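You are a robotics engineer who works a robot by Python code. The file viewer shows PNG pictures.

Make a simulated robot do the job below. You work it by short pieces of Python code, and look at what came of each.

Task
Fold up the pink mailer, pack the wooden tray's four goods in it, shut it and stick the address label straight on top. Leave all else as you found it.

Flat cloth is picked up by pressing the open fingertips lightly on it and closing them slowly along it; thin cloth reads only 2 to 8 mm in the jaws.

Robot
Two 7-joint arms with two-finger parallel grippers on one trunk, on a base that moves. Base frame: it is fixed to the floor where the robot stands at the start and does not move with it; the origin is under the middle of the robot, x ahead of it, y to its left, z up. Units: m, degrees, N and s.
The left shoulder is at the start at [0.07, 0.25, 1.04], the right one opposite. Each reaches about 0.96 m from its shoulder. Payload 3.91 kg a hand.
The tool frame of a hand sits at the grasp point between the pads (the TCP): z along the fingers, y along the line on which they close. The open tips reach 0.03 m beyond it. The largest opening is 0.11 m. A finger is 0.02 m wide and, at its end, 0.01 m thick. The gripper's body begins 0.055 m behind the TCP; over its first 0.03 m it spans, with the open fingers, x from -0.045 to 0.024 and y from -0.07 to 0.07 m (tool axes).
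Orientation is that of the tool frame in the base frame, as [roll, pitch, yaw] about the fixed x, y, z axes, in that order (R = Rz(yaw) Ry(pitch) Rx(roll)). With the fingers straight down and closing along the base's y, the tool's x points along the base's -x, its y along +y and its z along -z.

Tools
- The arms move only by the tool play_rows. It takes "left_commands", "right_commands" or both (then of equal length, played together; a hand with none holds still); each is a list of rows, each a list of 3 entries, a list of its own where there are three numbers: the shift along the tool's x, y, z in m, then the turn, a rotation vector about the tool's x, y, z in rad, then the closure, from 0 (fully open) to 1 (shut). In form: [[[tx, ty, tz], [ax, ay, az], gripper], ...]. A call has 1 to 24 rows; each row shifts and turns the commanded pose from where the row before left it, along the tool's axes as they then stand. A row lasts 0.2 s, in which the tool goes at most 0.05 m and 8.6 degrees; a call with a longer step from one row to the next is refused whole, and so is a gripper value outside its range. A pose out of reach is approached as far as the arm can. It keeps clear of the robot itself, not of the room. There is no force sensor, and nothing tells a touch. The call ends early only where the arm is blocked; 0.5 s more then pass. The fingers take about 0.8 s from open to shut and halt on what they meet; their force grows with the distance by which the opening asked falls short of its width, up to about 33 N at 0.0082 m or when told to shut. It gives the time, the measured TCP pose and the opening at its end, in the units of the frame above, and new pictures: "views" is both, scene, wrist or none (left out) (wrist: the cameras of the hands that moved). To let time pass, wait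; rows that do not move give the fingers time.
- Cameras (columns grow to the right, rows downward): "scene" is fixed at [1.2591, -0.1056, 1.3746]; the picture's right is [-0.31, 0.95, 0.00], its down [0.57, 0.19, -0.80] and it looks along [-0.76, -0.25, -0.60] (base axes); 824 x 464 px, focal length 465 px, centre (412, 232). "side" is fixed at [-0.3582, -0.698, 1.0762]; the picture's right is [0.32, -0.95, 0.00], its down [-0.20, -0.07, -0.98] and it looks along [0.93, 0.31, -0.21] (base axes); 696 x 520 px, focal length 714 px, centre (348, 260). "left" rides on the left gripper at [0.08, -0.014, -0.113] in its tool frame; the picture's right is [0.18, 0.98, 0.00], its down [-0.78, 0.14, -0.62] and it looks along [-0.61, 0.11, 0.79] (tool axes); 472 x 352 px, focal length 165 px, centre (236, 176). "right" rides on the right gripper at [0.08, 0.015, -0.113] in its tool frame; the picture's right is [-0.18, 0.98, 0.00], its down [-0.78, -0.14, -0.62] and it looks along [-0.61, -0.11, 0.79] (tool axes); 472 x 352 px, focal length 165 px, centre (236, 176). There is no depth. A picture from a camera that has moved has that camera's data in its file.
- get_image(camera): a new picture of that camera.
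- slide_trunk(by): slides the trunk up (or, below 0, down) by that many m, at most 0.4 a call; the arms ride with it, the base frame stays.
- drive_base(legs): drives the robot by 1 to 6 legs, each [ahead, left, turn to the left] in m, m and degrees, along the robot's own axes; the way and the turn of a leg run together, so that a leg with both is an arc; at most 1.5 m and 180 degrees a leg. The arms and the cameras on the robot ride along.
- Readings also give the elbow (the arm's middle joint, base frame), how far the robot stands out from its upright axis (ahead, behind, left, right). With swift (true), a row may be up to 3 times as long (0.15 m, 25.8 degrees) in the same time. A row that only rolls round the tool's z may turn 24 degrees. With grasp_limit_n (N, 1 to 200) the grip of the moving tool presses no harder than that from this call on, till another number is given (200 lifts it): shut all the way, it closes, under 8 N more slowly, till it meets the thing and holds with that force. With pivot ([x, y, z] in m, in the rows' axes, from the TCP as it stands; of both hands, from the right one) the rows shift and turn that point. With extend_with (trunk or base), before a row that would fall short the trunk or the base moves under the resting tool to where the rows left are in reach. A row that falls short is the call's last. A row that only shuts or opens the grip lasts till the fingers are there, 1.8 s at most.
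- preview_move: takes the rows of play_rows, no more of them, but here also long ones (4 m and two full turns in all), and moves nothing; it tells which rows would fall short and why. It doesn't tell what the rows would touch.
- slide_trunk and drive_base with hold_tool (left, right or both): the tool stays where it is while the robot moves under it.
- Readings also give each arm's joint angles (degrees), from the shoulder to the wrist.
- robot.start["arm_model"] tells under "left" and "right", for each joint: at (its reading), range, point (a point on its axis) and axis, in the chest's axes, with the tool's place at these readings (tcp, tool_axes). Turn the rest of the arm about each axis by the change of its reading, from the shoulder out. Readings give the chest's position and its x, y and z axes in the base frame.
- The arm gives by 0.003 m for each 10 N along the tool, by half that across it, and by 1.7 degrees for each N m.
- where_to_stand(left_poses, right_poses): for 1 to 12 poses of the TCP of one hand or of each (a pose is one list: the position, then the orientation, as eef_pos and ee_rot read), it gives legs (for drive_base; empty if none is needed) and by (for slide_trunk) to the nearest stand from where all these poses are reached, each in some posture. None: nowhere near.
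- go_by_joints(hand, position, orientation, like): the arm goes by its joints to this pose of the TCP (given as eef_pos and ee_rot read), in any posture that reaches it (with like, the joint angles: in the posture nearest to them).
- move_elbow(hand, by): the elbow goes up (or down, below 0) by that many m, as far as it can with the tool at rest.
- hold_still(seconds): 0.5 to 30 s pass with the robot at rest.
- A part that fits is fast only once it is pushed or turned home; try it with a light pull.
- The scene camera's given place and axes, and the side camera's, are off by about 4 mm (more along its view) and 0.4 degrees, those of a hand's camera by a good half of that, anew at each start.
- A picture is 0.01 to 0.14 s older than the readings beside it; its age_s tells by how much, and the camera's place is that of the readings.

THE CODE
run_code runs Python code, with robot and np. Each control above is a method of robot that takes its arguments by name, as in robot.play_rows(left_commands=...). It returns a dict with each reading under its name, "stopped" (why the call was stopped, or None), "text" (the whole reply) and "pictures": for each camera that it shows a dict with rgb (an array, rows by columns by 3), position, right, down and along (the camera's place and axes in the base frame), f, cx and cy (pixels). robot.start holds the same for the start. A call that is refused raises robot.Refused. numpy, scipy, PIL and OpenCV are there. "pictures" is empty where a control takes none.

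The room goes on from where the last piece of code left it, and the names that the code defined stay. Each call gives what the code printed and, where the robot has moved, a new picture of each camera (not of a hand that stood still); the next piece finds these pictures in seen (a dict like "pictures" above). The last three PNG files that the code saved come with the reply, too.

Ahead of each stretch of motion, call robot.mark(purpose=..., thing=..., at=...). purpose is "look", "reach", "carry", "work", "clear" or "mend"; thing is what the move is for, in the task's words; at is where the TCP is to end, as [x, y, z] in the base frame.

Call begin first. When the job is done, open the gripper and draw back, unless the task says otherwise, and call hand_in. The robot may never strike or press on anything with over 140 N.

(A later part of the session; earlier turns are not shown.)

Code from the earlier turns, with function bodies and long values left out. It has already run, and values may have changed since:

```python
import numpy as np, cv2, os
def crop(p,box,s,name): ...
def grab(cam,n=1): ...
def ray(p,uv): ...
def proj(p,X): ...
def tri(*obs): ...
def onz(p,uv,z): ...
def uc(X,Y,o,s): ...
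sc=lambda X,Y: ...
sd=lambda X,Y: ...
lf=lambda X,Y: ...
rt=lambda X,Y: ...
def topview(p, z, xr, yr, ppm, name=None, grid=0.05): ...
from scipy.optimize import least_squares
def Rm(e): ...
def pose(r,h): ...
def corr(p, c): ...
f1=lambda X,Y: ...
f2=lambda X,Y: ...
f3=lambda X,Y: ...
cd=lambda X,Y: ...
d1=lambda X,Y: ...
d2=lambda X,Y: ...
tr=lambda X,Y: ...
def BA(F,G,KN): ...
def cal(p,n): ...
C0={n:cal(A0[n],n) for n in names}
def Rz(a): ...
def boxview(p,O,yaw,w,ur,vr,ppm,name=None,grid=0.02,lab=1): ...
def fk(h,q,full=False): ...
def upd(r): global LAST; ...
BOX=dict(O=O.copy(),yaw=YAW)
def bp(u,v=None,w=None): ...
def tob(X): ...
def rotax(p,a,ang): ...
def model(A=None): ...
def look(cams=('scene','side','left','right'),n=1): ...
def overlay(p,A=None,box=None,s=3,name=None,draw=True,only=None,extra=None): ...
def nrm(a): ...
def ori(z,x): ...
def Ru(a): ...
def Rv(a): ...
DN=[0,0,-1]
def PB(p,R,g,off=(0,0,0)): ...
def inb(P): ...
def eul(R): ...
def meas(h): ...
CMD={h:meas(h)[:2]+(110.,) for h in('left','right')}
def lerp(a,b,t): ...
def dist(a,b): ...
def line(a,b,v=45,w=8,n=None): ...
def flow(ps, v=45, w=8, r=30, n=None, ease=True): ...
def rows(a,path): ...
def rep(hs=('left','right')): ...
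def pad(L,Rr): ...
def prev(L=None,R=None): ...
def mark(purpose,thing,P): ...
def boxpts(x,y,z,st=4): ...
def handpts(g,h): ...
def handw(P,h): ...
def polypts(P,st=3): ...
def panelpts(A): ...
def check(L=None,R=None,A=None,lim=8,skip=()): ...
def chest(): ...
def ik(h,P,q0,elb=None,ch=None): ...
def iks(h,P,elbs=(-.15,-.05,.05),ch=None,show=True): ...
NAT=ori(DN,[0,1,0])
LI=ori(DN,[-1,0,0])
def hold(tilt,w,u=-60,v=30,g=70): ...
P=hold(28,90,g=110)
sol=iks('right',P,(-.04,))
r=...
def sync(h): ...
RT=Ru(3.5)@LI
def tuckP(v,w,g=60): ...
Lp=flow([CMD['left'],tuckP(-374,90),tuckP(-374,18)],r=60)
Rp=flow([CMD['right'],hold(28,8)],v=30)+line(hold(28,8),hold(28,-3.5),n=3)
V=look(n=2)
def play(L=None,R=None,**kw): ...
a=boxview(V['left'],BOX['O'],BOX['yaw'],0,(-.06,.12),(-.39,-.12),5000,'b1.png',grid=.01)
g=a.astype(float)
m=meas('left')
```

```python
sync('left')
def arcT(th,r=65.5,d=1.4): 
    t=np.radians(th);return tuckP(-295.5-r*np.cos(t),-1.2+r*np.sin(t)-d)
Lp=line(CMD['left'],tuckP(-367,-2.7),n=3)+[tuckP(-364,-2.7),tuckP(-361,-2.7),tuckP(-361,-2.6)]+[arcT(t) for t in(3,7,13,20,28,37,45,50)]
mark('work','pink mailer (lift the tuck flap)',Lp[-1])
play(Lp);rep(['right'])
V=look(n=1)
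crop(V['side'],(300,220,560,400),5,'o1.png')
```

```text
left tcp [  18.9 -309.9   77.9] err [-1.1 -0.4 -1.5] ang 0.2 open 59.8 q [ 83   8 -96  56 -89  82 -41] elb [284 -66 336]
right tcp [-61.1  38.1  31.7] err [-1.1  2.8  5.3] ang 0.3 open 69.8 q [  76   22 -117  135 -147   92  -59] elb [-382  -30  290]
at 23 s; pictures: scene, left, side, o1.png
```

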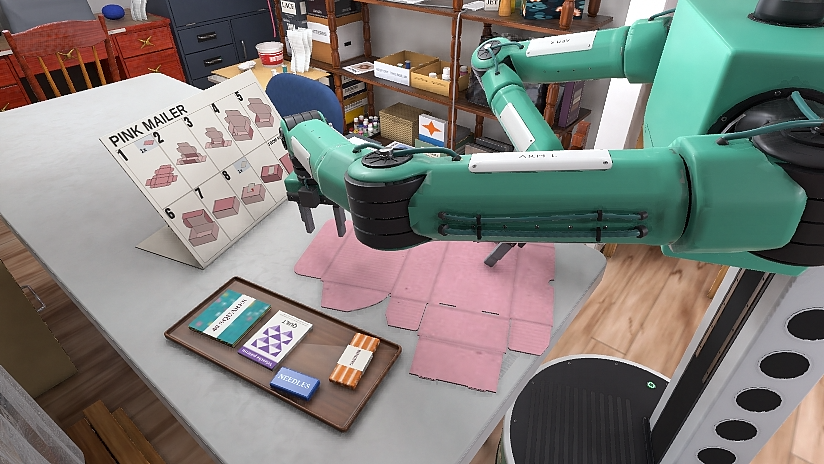

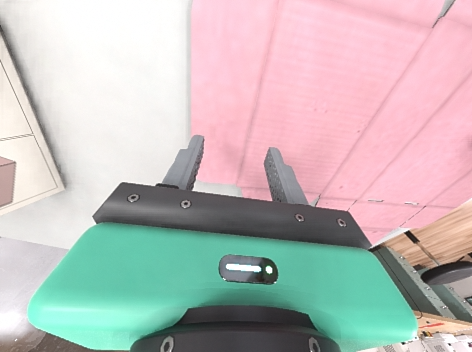

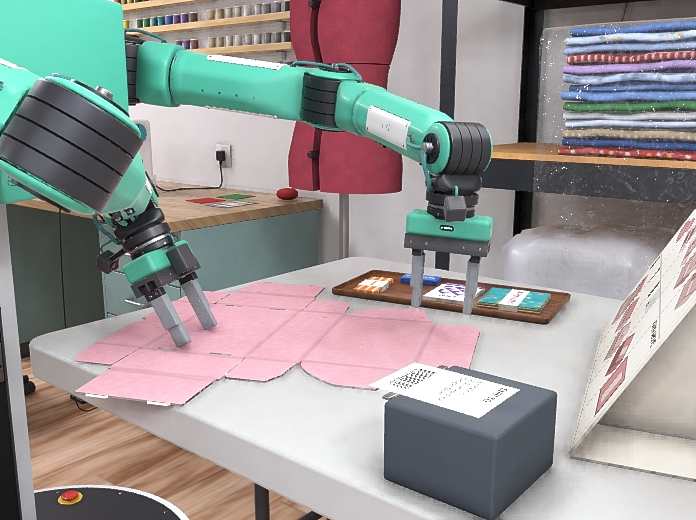

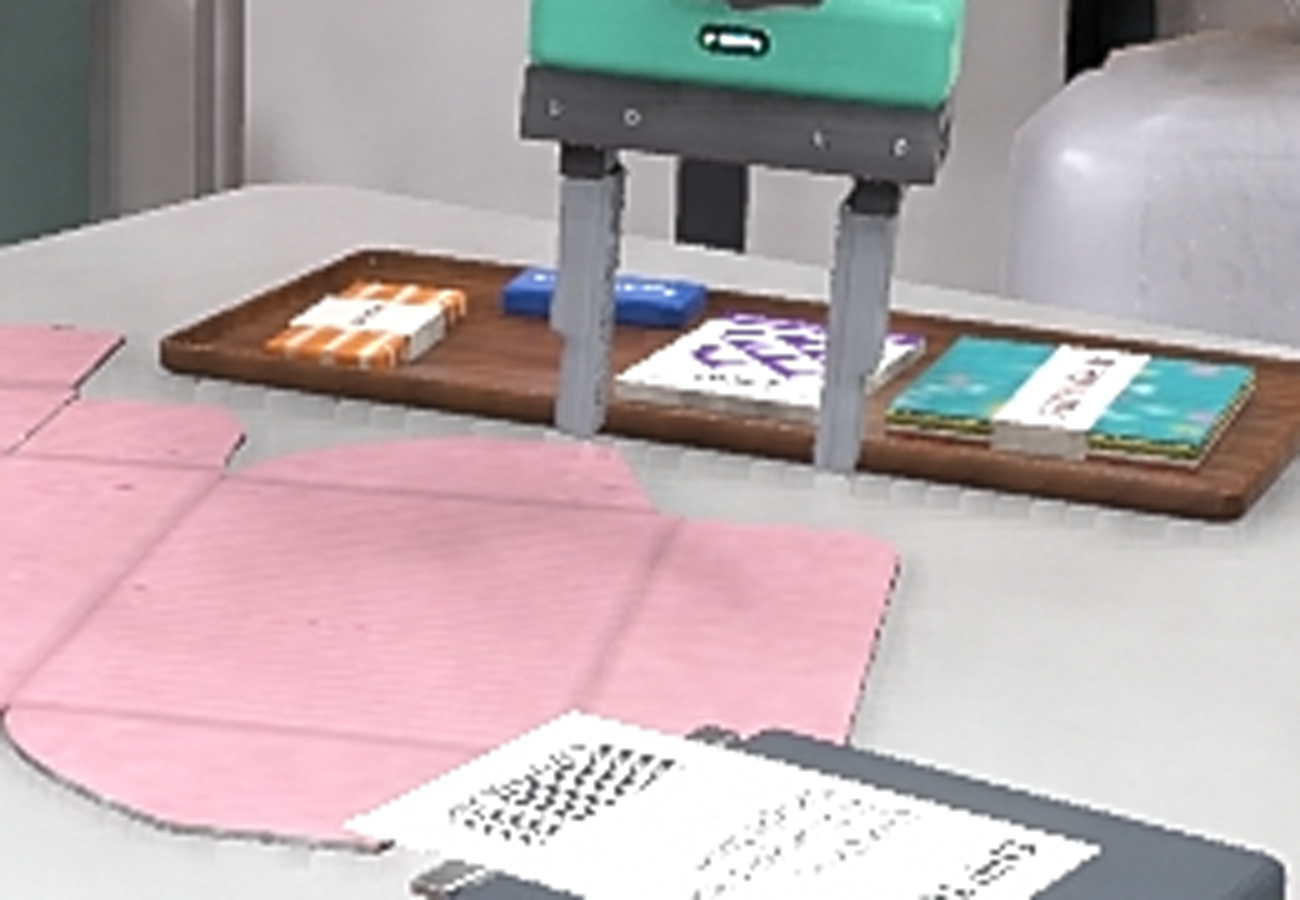

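```python
from scipy.ndimage import map_coordinates,gaussian_filter
O0=BOX['O'].copy();Y0=BOX['yaw']
def pink(p):
    g=p['rgb'].astype(float);return (g[...,0]-g[...,1])/(g.sum(-1)/3+30)
def samp(img,p,W):
    uv=proj(p,W)-.5;return map_coordinates(img,[uv[...,1],uv[...,0]],order=1,mode='nearest')
def fitflat(V,panels,cams=('scene','side'),x0=None,grow=4):
    M=model();pts=[]
    for k in panels:
        P=M[k]
        for a,b in zip(P,np.roll(P,-1,0)):
            L_=np.linalg.norm(b-a);n=np.cross(nrm(b-a),[0,0,1])
            for t in np.linspace(0,1,int(L_/2)+2):
                for s in np.arange(-grow,grow+.1,1): pts.append(a+(b-a)*t+n*s)
    pts=np.array(pts)/1000;W0=pts@Rz(Y0).T+O0
    x=np.array(x0 if x0 is not None else [*( (BOX['O']-O0)[:2]*1000),BOX['yaw']-Y0])
    for sg in(2.5,1.2,.7):
        ref={c:samp(gaussian_filter(pink(C0[c]),sg),C0[c],W0) for c in cams};cur={c:gaussian_filter(pink(V[c]),sg) for c in cams}
        def res(x):
            W=pts@Rz(Y0+x[2]).T+O0+[x[0]/1000,x[1]/1000,0]
            return np.concatenate([samp(cur[c],V[c],W)-ref[c] for c in cams])
        o=least_squares(res,x,loss='cauchy',f_scale=.02,diff_step=None,x_scale=[1,1,.3],jac=lambda x:np.stack([(res(x+e)-res(x-e))/(2*np.linalg.norm(e)) for e in np.diag([.3,.3,.08])],1));x=o.x
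    print('fit',cams,np.round(x,2),'med',np.round(np.median(np.abs(o.fun)),4));return x
def setbox(x): BOX['O']=O0+[x[0]/1000,x[1]/1000,0];BOX['yaw']=Y0+x[2]
allp=[k for k in model() if not k.startswith('slot')]
V=look(n=2)
fitflat(V,allp,('scene',));fitflat(V,allp,('side',));x=fitflat(V,allp);setbox(x)
overlay(V['scene'],box=(275,180,575,410),s=4,name='o3.png');
a=boxview(V['left'],BOX['O'],BOX['yaw'],0,(-.06,.12),(-.39,-.12),5000,'b1.png',grid=.01)
crop(V['side'],(330,290,500,390),8,'o1.png')
```

```text
fit ('scene',) [-0.11  6.5   0.64] med 0.0129
fit ('side',) [0.72 6.82 0.58] med 0.0102
fit ('scene', 'side') [0.24 6.67 0.6 ] med 0.0113
at 23 s; pictures: o3.png, b1.png, o1.png
```

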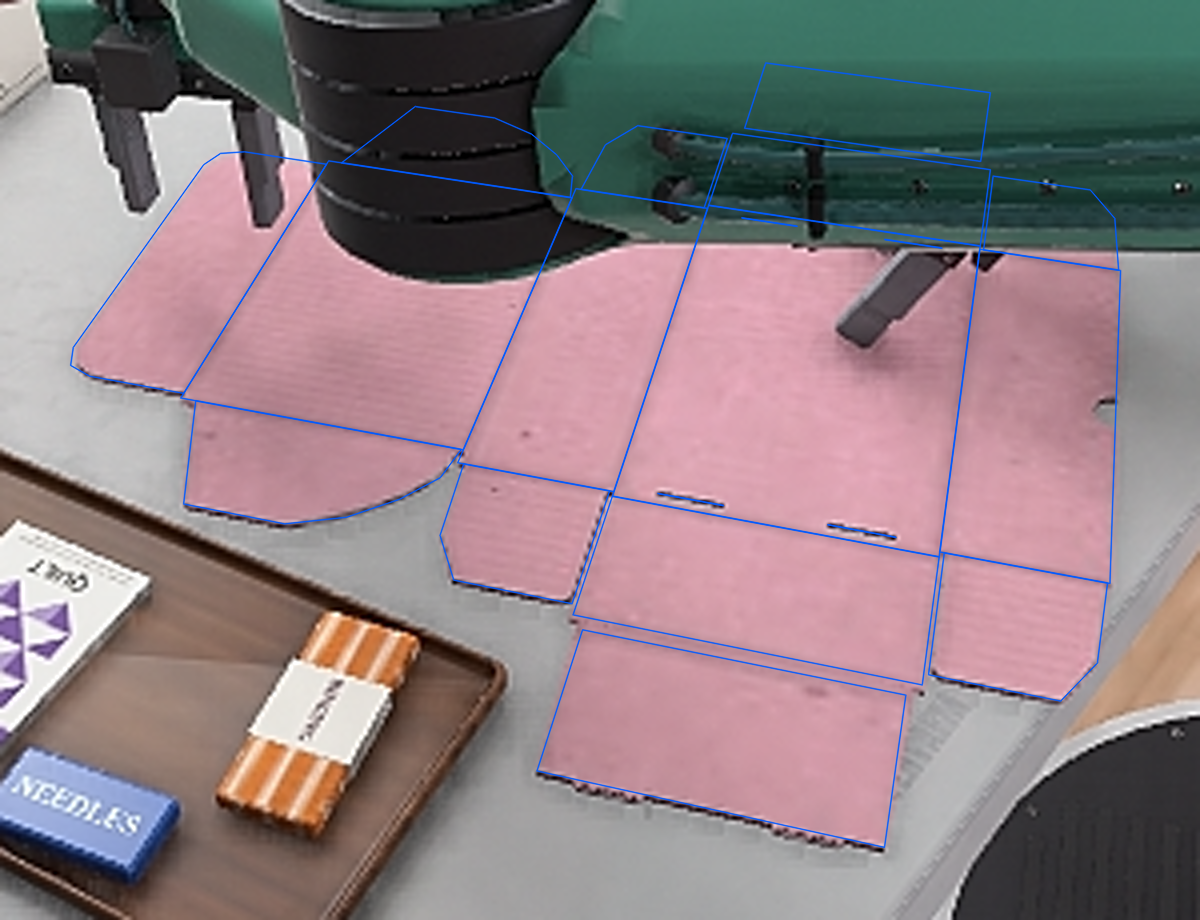

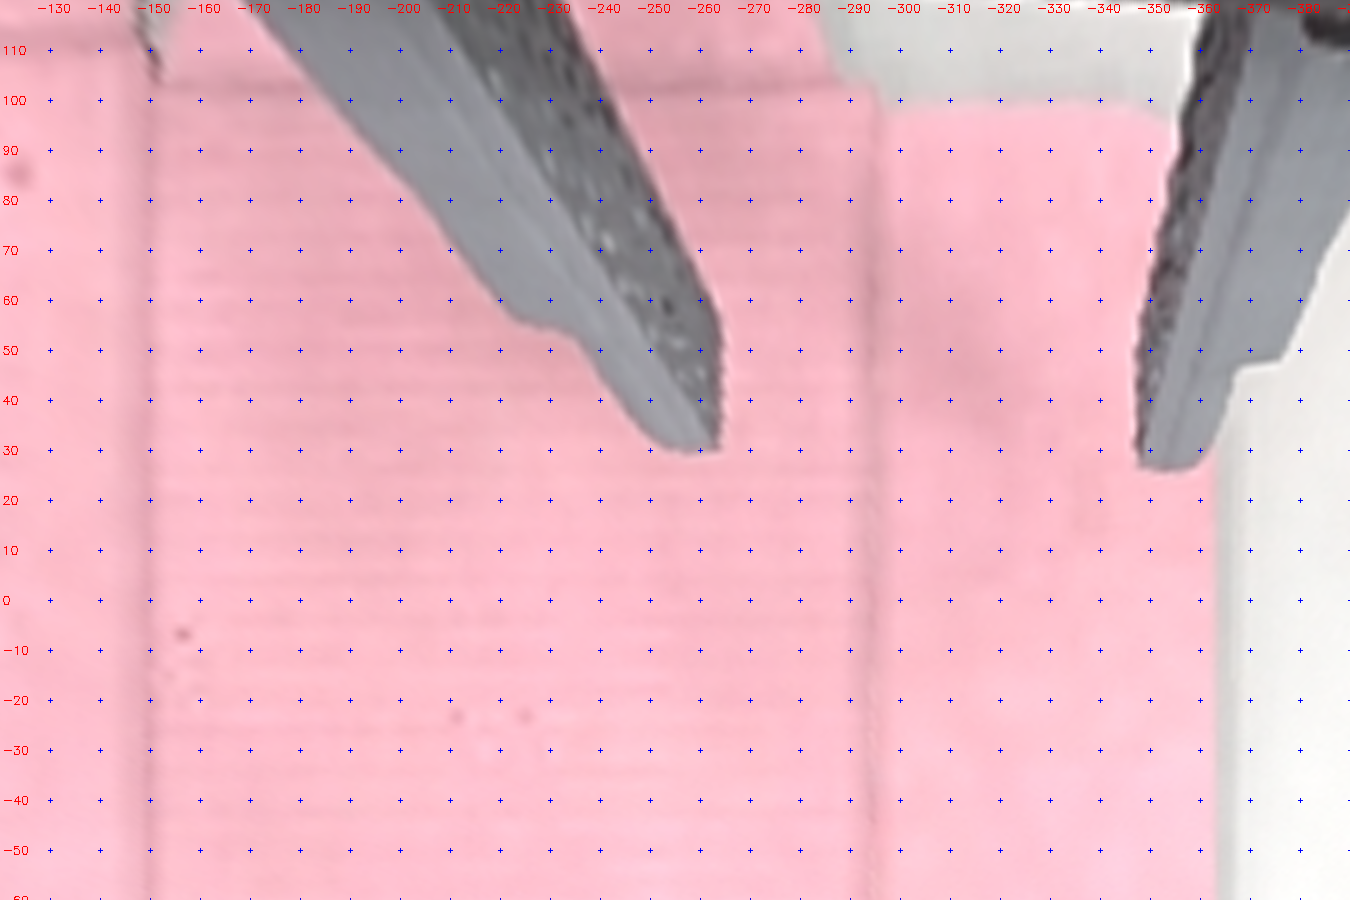

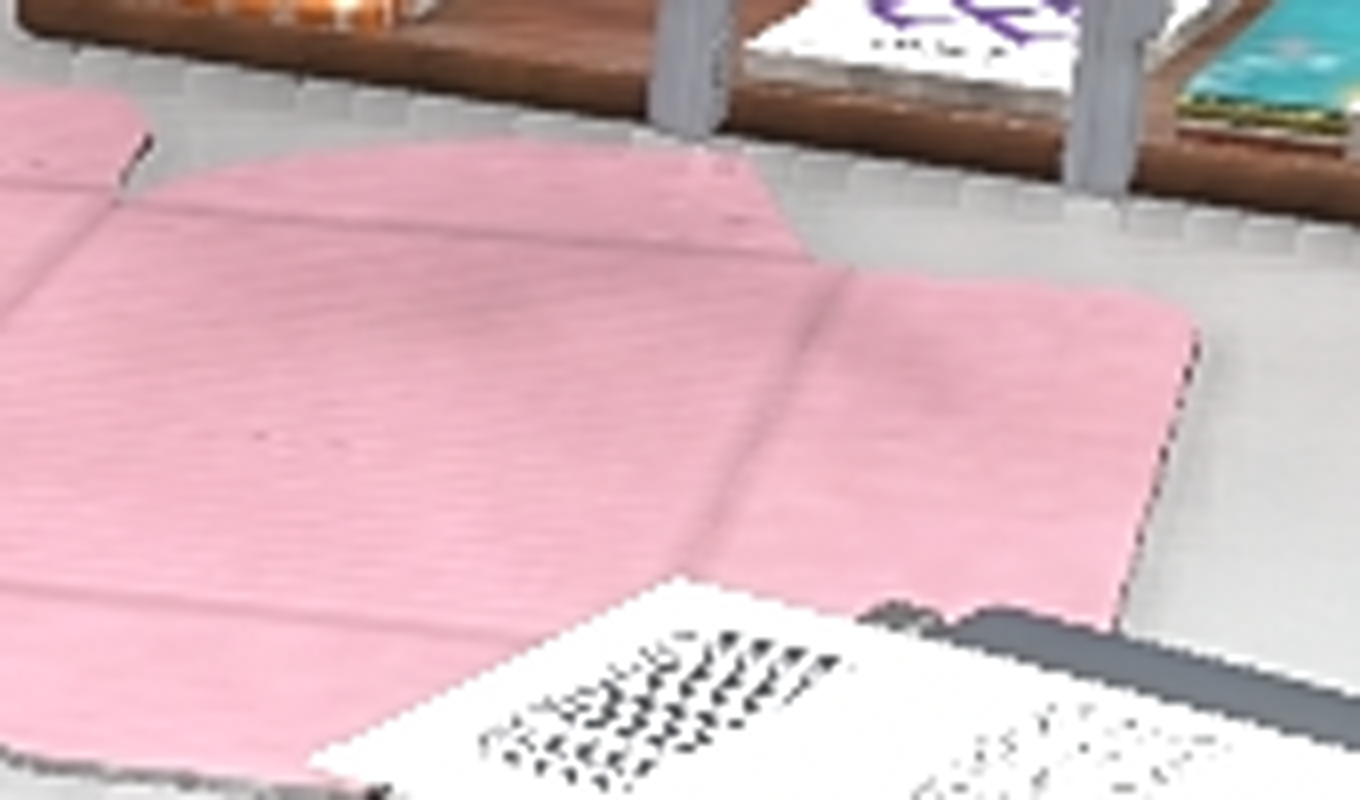

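```python
def nudge(h,k=.4):
    m=meas(h);c=CMD[h];CMD[h]=(c[0]+k*(m[0]-c[0]),c[1],c[2])
nudge('left',.58)
RT=Ru(2.0)@LI
def tuckP(v,w,g=110,R=None): return PB((10,v,w),RT if R is None else R,g,off=(0,-g/2,30))
Lp=flow([CMD['left'],tuckP(-372,22),tuckP(-368,4)],v=25,r=12)+[tuckP(-367,-3.2),tuckP(-363.5,-3.2),tuckP(-360.5,-3.2),tuckP(-360.3,-2),tuckP(-360,2),tuckP(-359.7,8),tuckP(-359.3,14)]
mark('mend','pink mailer (lift the tuck flap edge again)',Lp[-1])
play(Lp);rep(['right'])
V=look(n=2)
overlay(V['side'],box=(200,260,520,410),s=5,name='o1.png');
crop(V['side'],(200,260,520,410),5,'o2.png')
crop(V['left'],(120,60,360,220),6,'o3.png')
```

```text
left tcp [  10.7 -307.2   47.4] err [ 0.7 -1.8  1.5] ang 0.6 open 110.0 q [ 81   9 -98  59 -92  78 -37] elb [288 -74 319]
right tcp [-61.2  32.2  31.7] err [-0.9  2.9  5.3] ang 0.5 open 69.8 q [  76   22 -117  135 -147   92  -59] elb [-382  -33  290]
at 25 s; pictures: scene, left, side, o1.png, o2.png, o3.png
```

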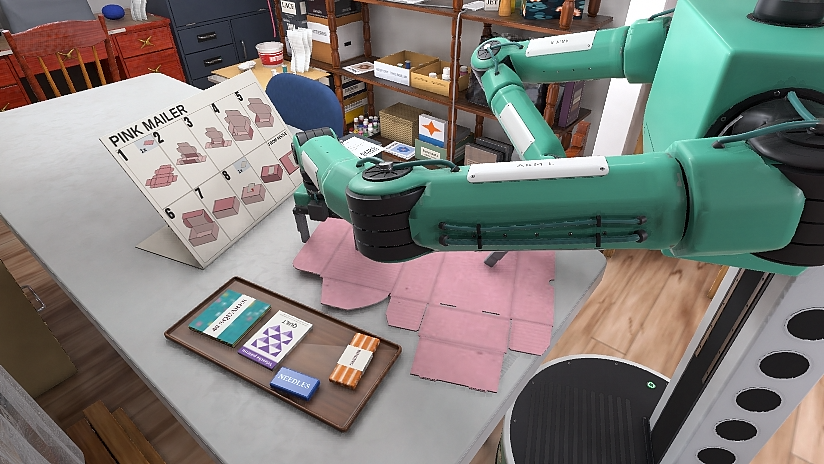

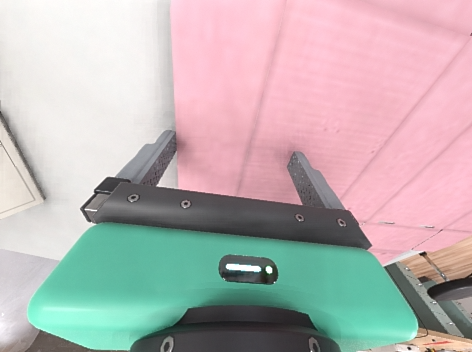

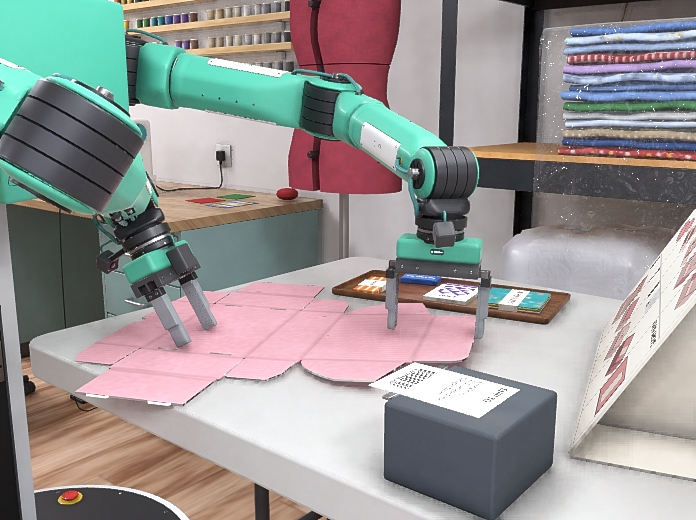

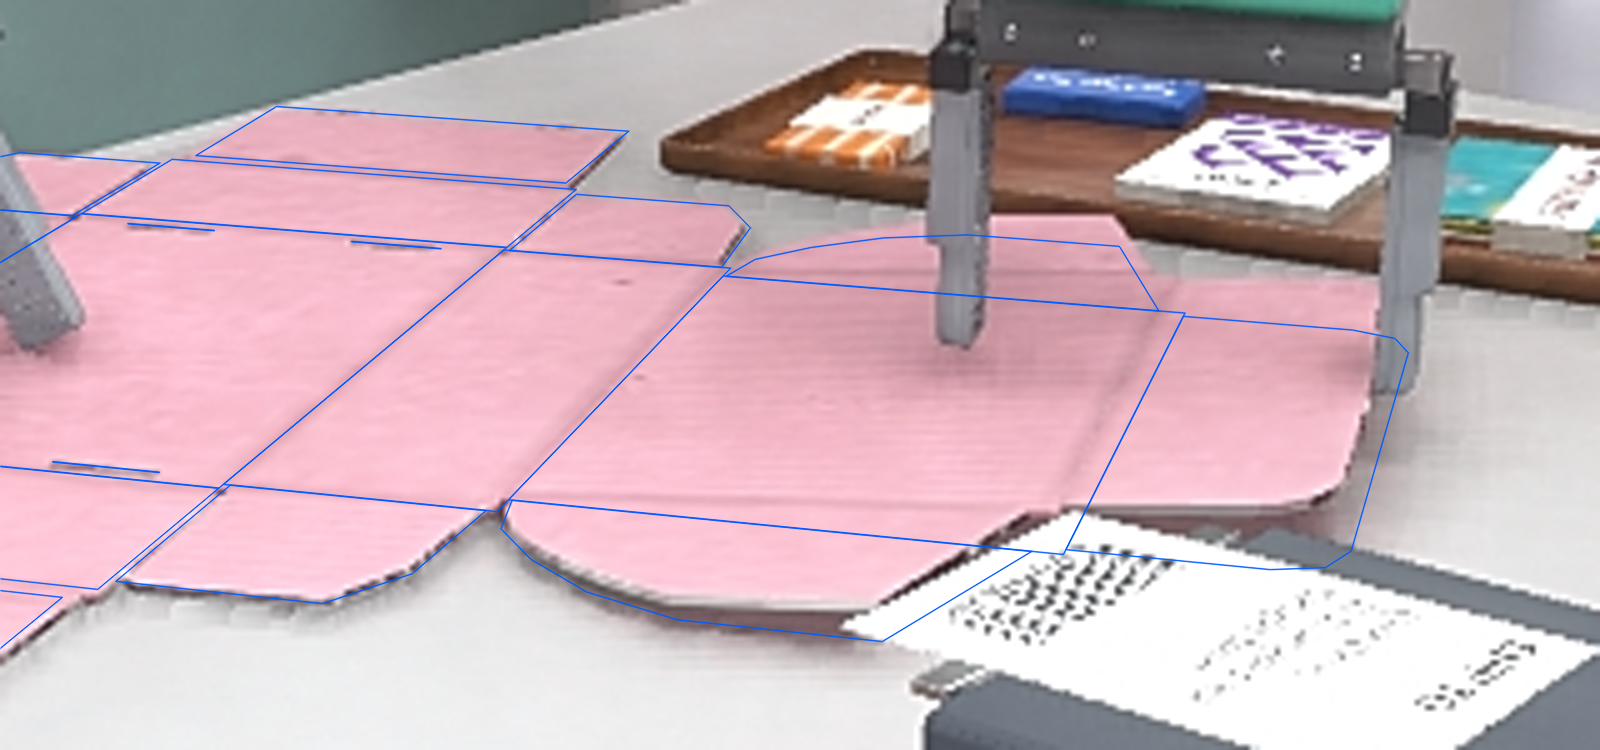

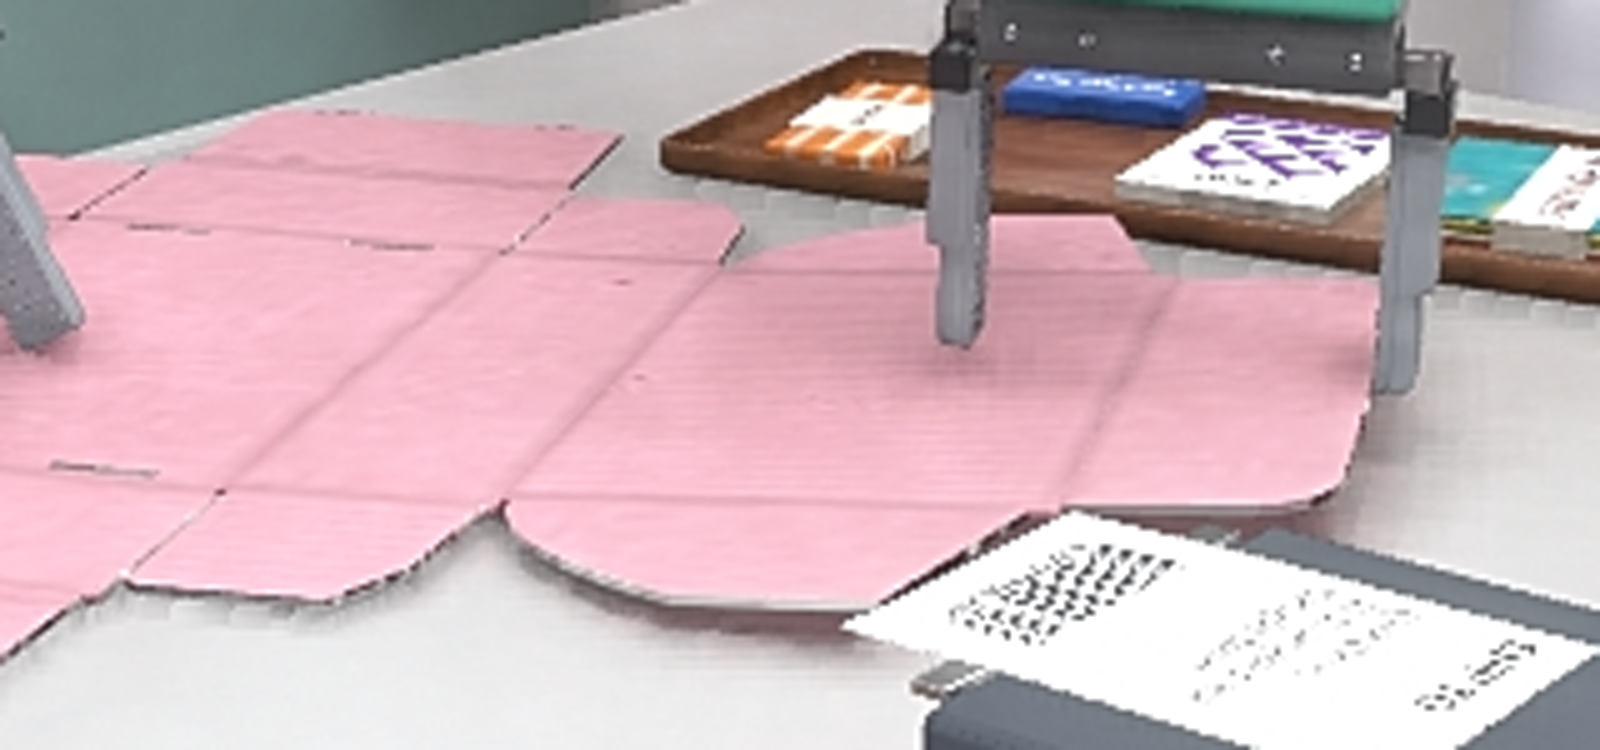

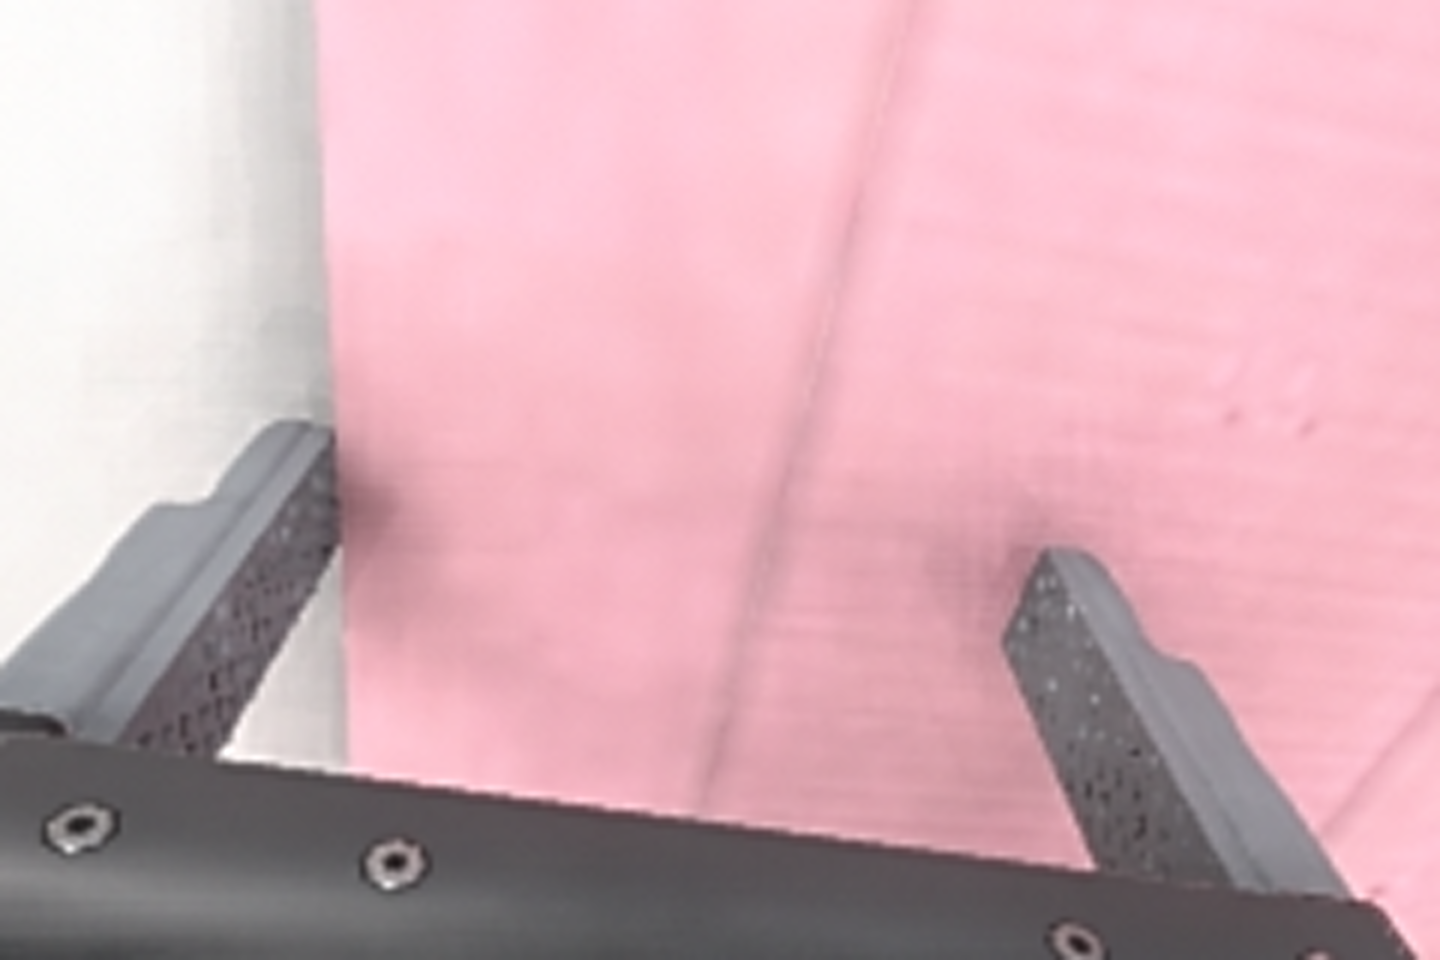

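```python
def arcL(th,d=1.4):
    t=np.radians(th);r=210-2*min(th,60)/60;return tuckP(-150-r*np.cos(t),-1.2+r*np.sin(t)-d)
Lp=[arcL(t) for t in(6.5,9.5,13,17,22,27,32,37,42,47,51,53)]
mark('work','pink mailer (raise the lid)',Lp[-1])
play(Lp);rep(['right'])
V=look(n=2)
overlay(V['side'],dict(L=53),box=(150,120,520,410),s=4,name='o1.png');
```

```text
left tcp [  10.2 -221.9  196.4] err [ 0.2 -0.5  0.8] ang 0.3 open 110.0 q [ 93  18 -94  85 -86  88 -22] elb [345 -68 406]
right tcp [-61.2  32.6  31.7] err [-0.9  3.3  5.3] ang 0.6 open 70.0 q [  76   22 -117  135 -147   92  -59] elb [-383  -32  291]
at 28 s; pictures: scene, left, side, o1.png
```

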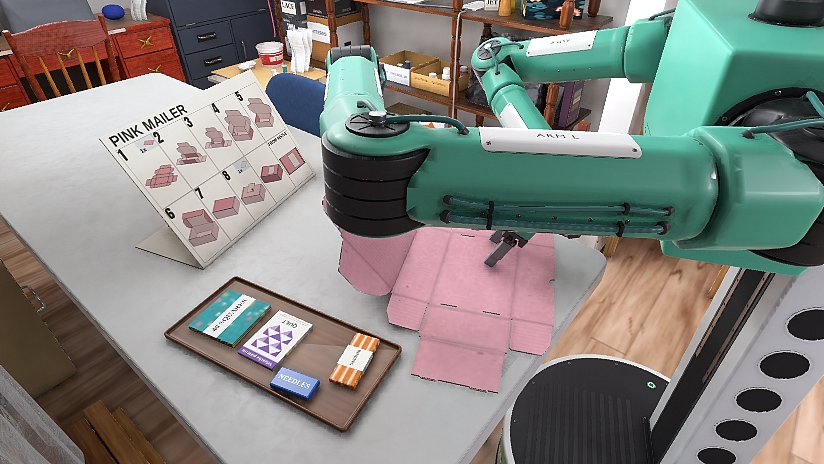

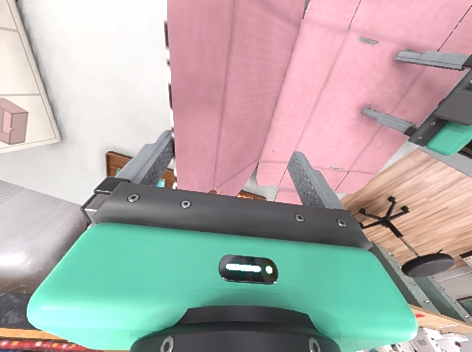

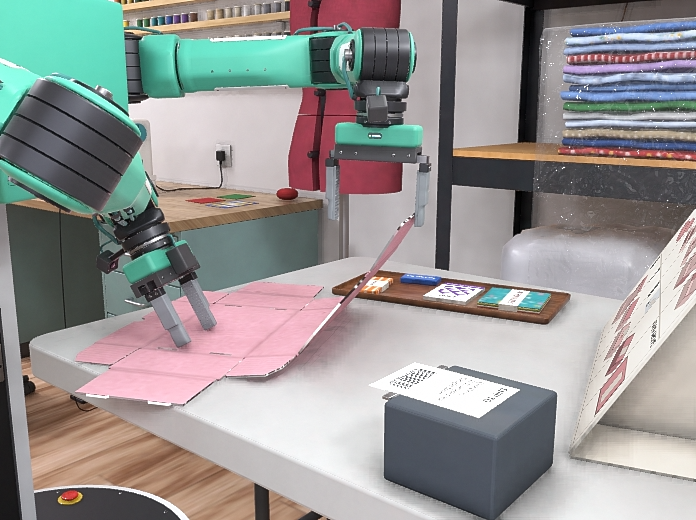

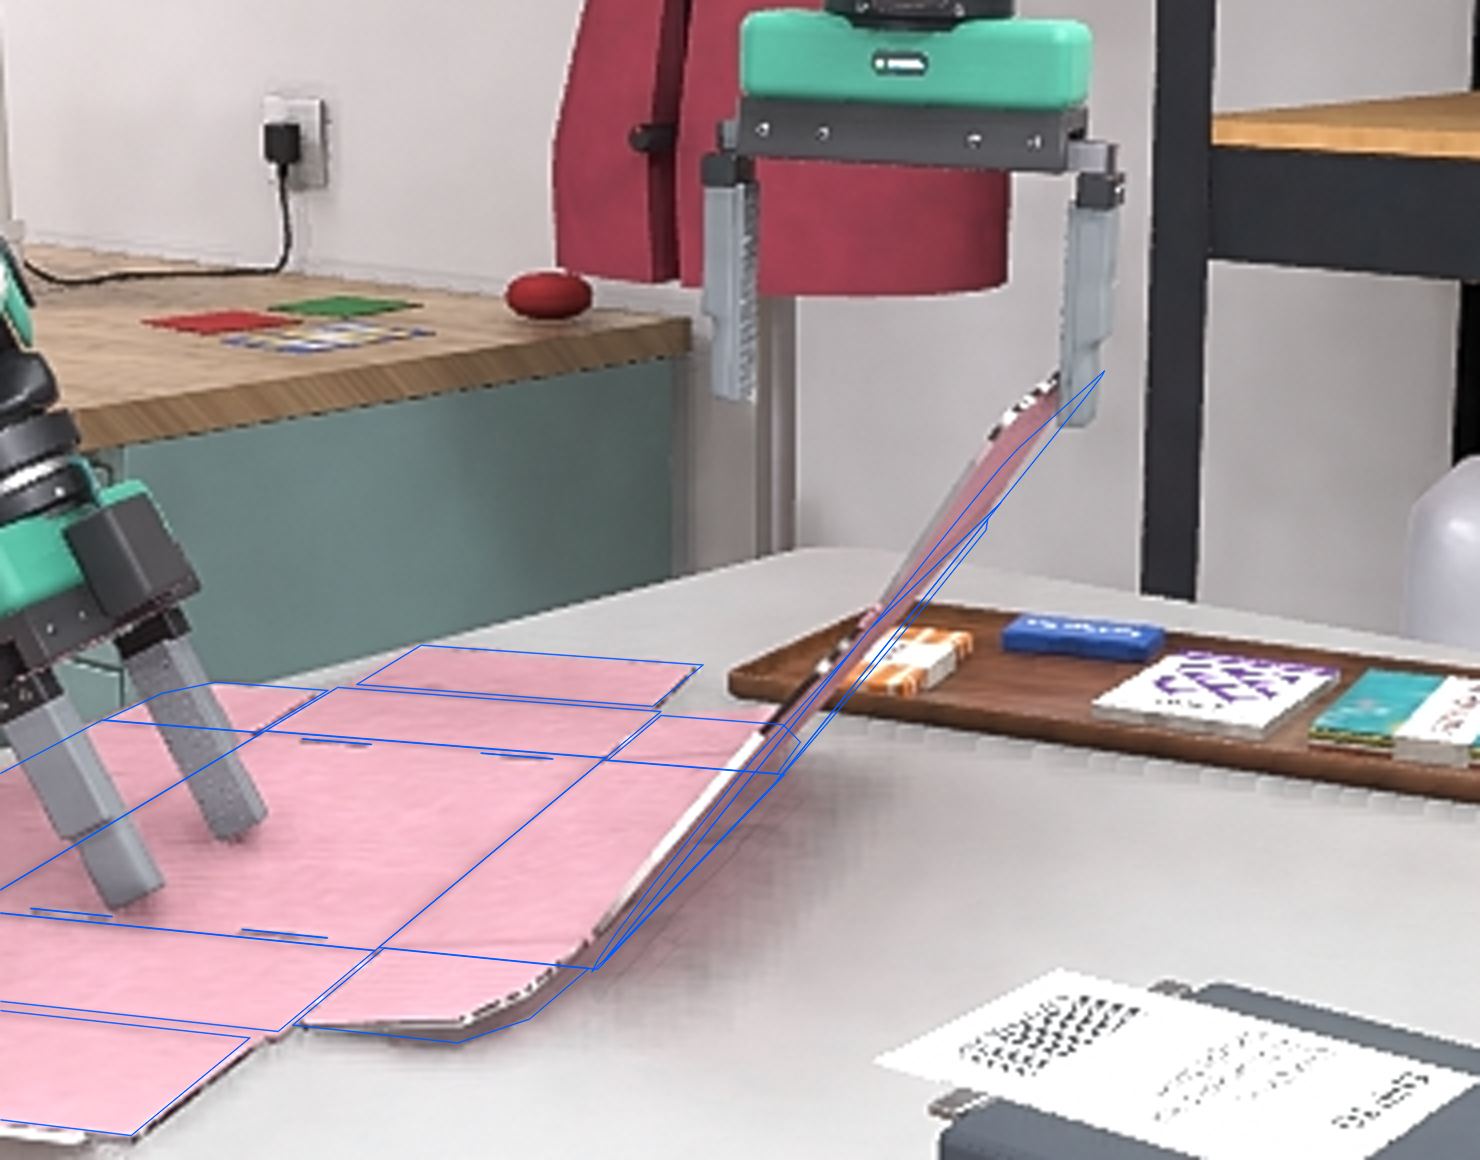

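```python
way=[CMD['left'],tuckP(-248,179),tuckP(-218,185),tuckP(-178,176,R=LI),tuckP(-228,172,R=LI)]
Lp=flow(way[:4],v=18,r=15)+flow(way[3:],v=20)
mark('work','pink mailer (raise the lid and take its flap)',Lp[-1])
play(Lp)
V=look(n=2)
overlay(V['side'],dict(L=70),box=(150,60,520,410),s=3,name='o1.png');
```

```text
left tcp [  10.5 -173.2  202.1] err [ 0.5 -0.2  0.1] ang 0.5 open 110.0 q [ 93  20 -94  96 -87  87 -13] elb [365 -65 411]
at 31 s; pictures: scene, left, side, o1.png
```

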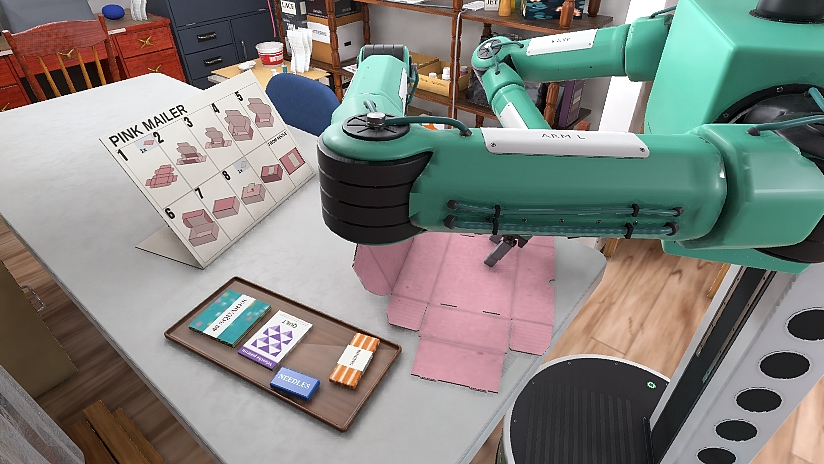

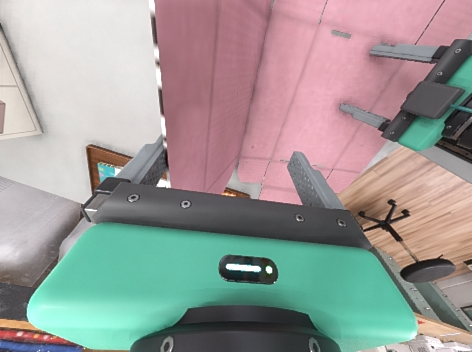

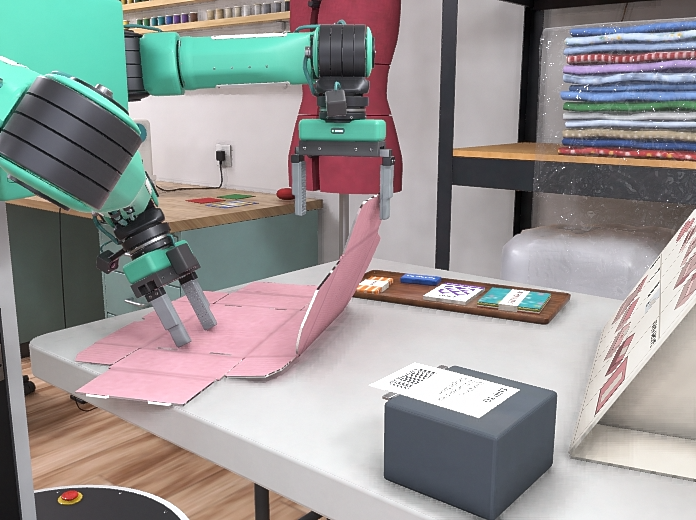

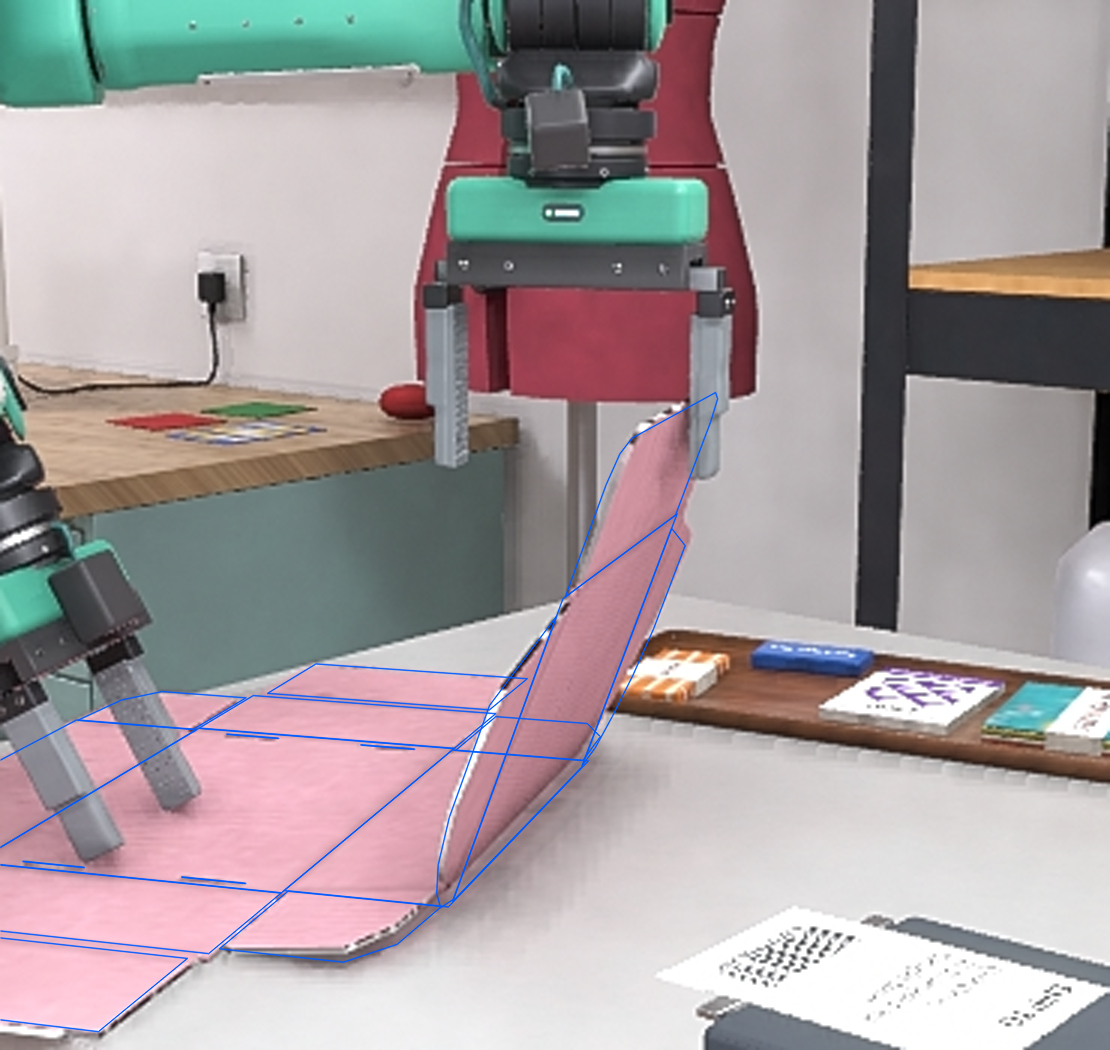

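```python
P=CMD['left'];Lp=[(P[0],P[1],0.)]
mark('reach','pink mailer (pinch the tuck flap)',P)
play(Lp)
V=look(n=2)
def fitang(obs,A0,free,box=False):
    # obs: (picture, uv, panel, vertex index or flat (u,v))
    M0=model()
    def pt(A,k,uv):
        a=M0[k];b=model(A)[k]
        def fr(P):
            e1=nrm(P[1]-P[0]);n=nrm(np.cross(e1,P[2]-P[0]));return np.stack([e1,np.cross(n,e1),n],1)
        return (np.array([uv[0],uv[1],-1.2])-a[0])@fr(a)@fr(b).T+b[0]
    def res(x):
        A={**A0,**dict(zip(free,x))};r=[]
        for p,px,k,uv in obs:
            X=pt(A,k,uv)
            if box: X=Rz(x[-1])@X+[x[-3],x[-2],0]
            r+=list(proj(p,bp(X))-px)
        return r
    o=least_squares(res,[A0.get(k,0) for k in free]+([0,0,0] if box else []))
    print(dict(zip(free,np.round(o.x,1))),np.round(o.x[len(free):],1),'res',np.round(o.fun,1));return {**A0,**dict(zip(free,o.x))},o.x[len(free):]
x=fitflat(V,['F','EFL','EFR','IL','IR','OL','OR']);setbox(x)
overlay(V['side'],dict(B=5,L=76,T=9),box=(230,140,420,400),s=5,name='o1.png');
crop(V['side'],(230,140,420,400),5,'o2.png')
```

```text
left tcp [  10.1 -173.1  201.9] err [ 0.1 -0.1 -0.1] ang 0.5 open 2.3 q [ 93  20 -94  96 -87  87 -13] elb [365 -65 411]
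fit ('scene', 'side') [0.49 7.7  0.97] med 0.0134
at 32 s; pictures: scene, left, side, o1.png, o2.png
```

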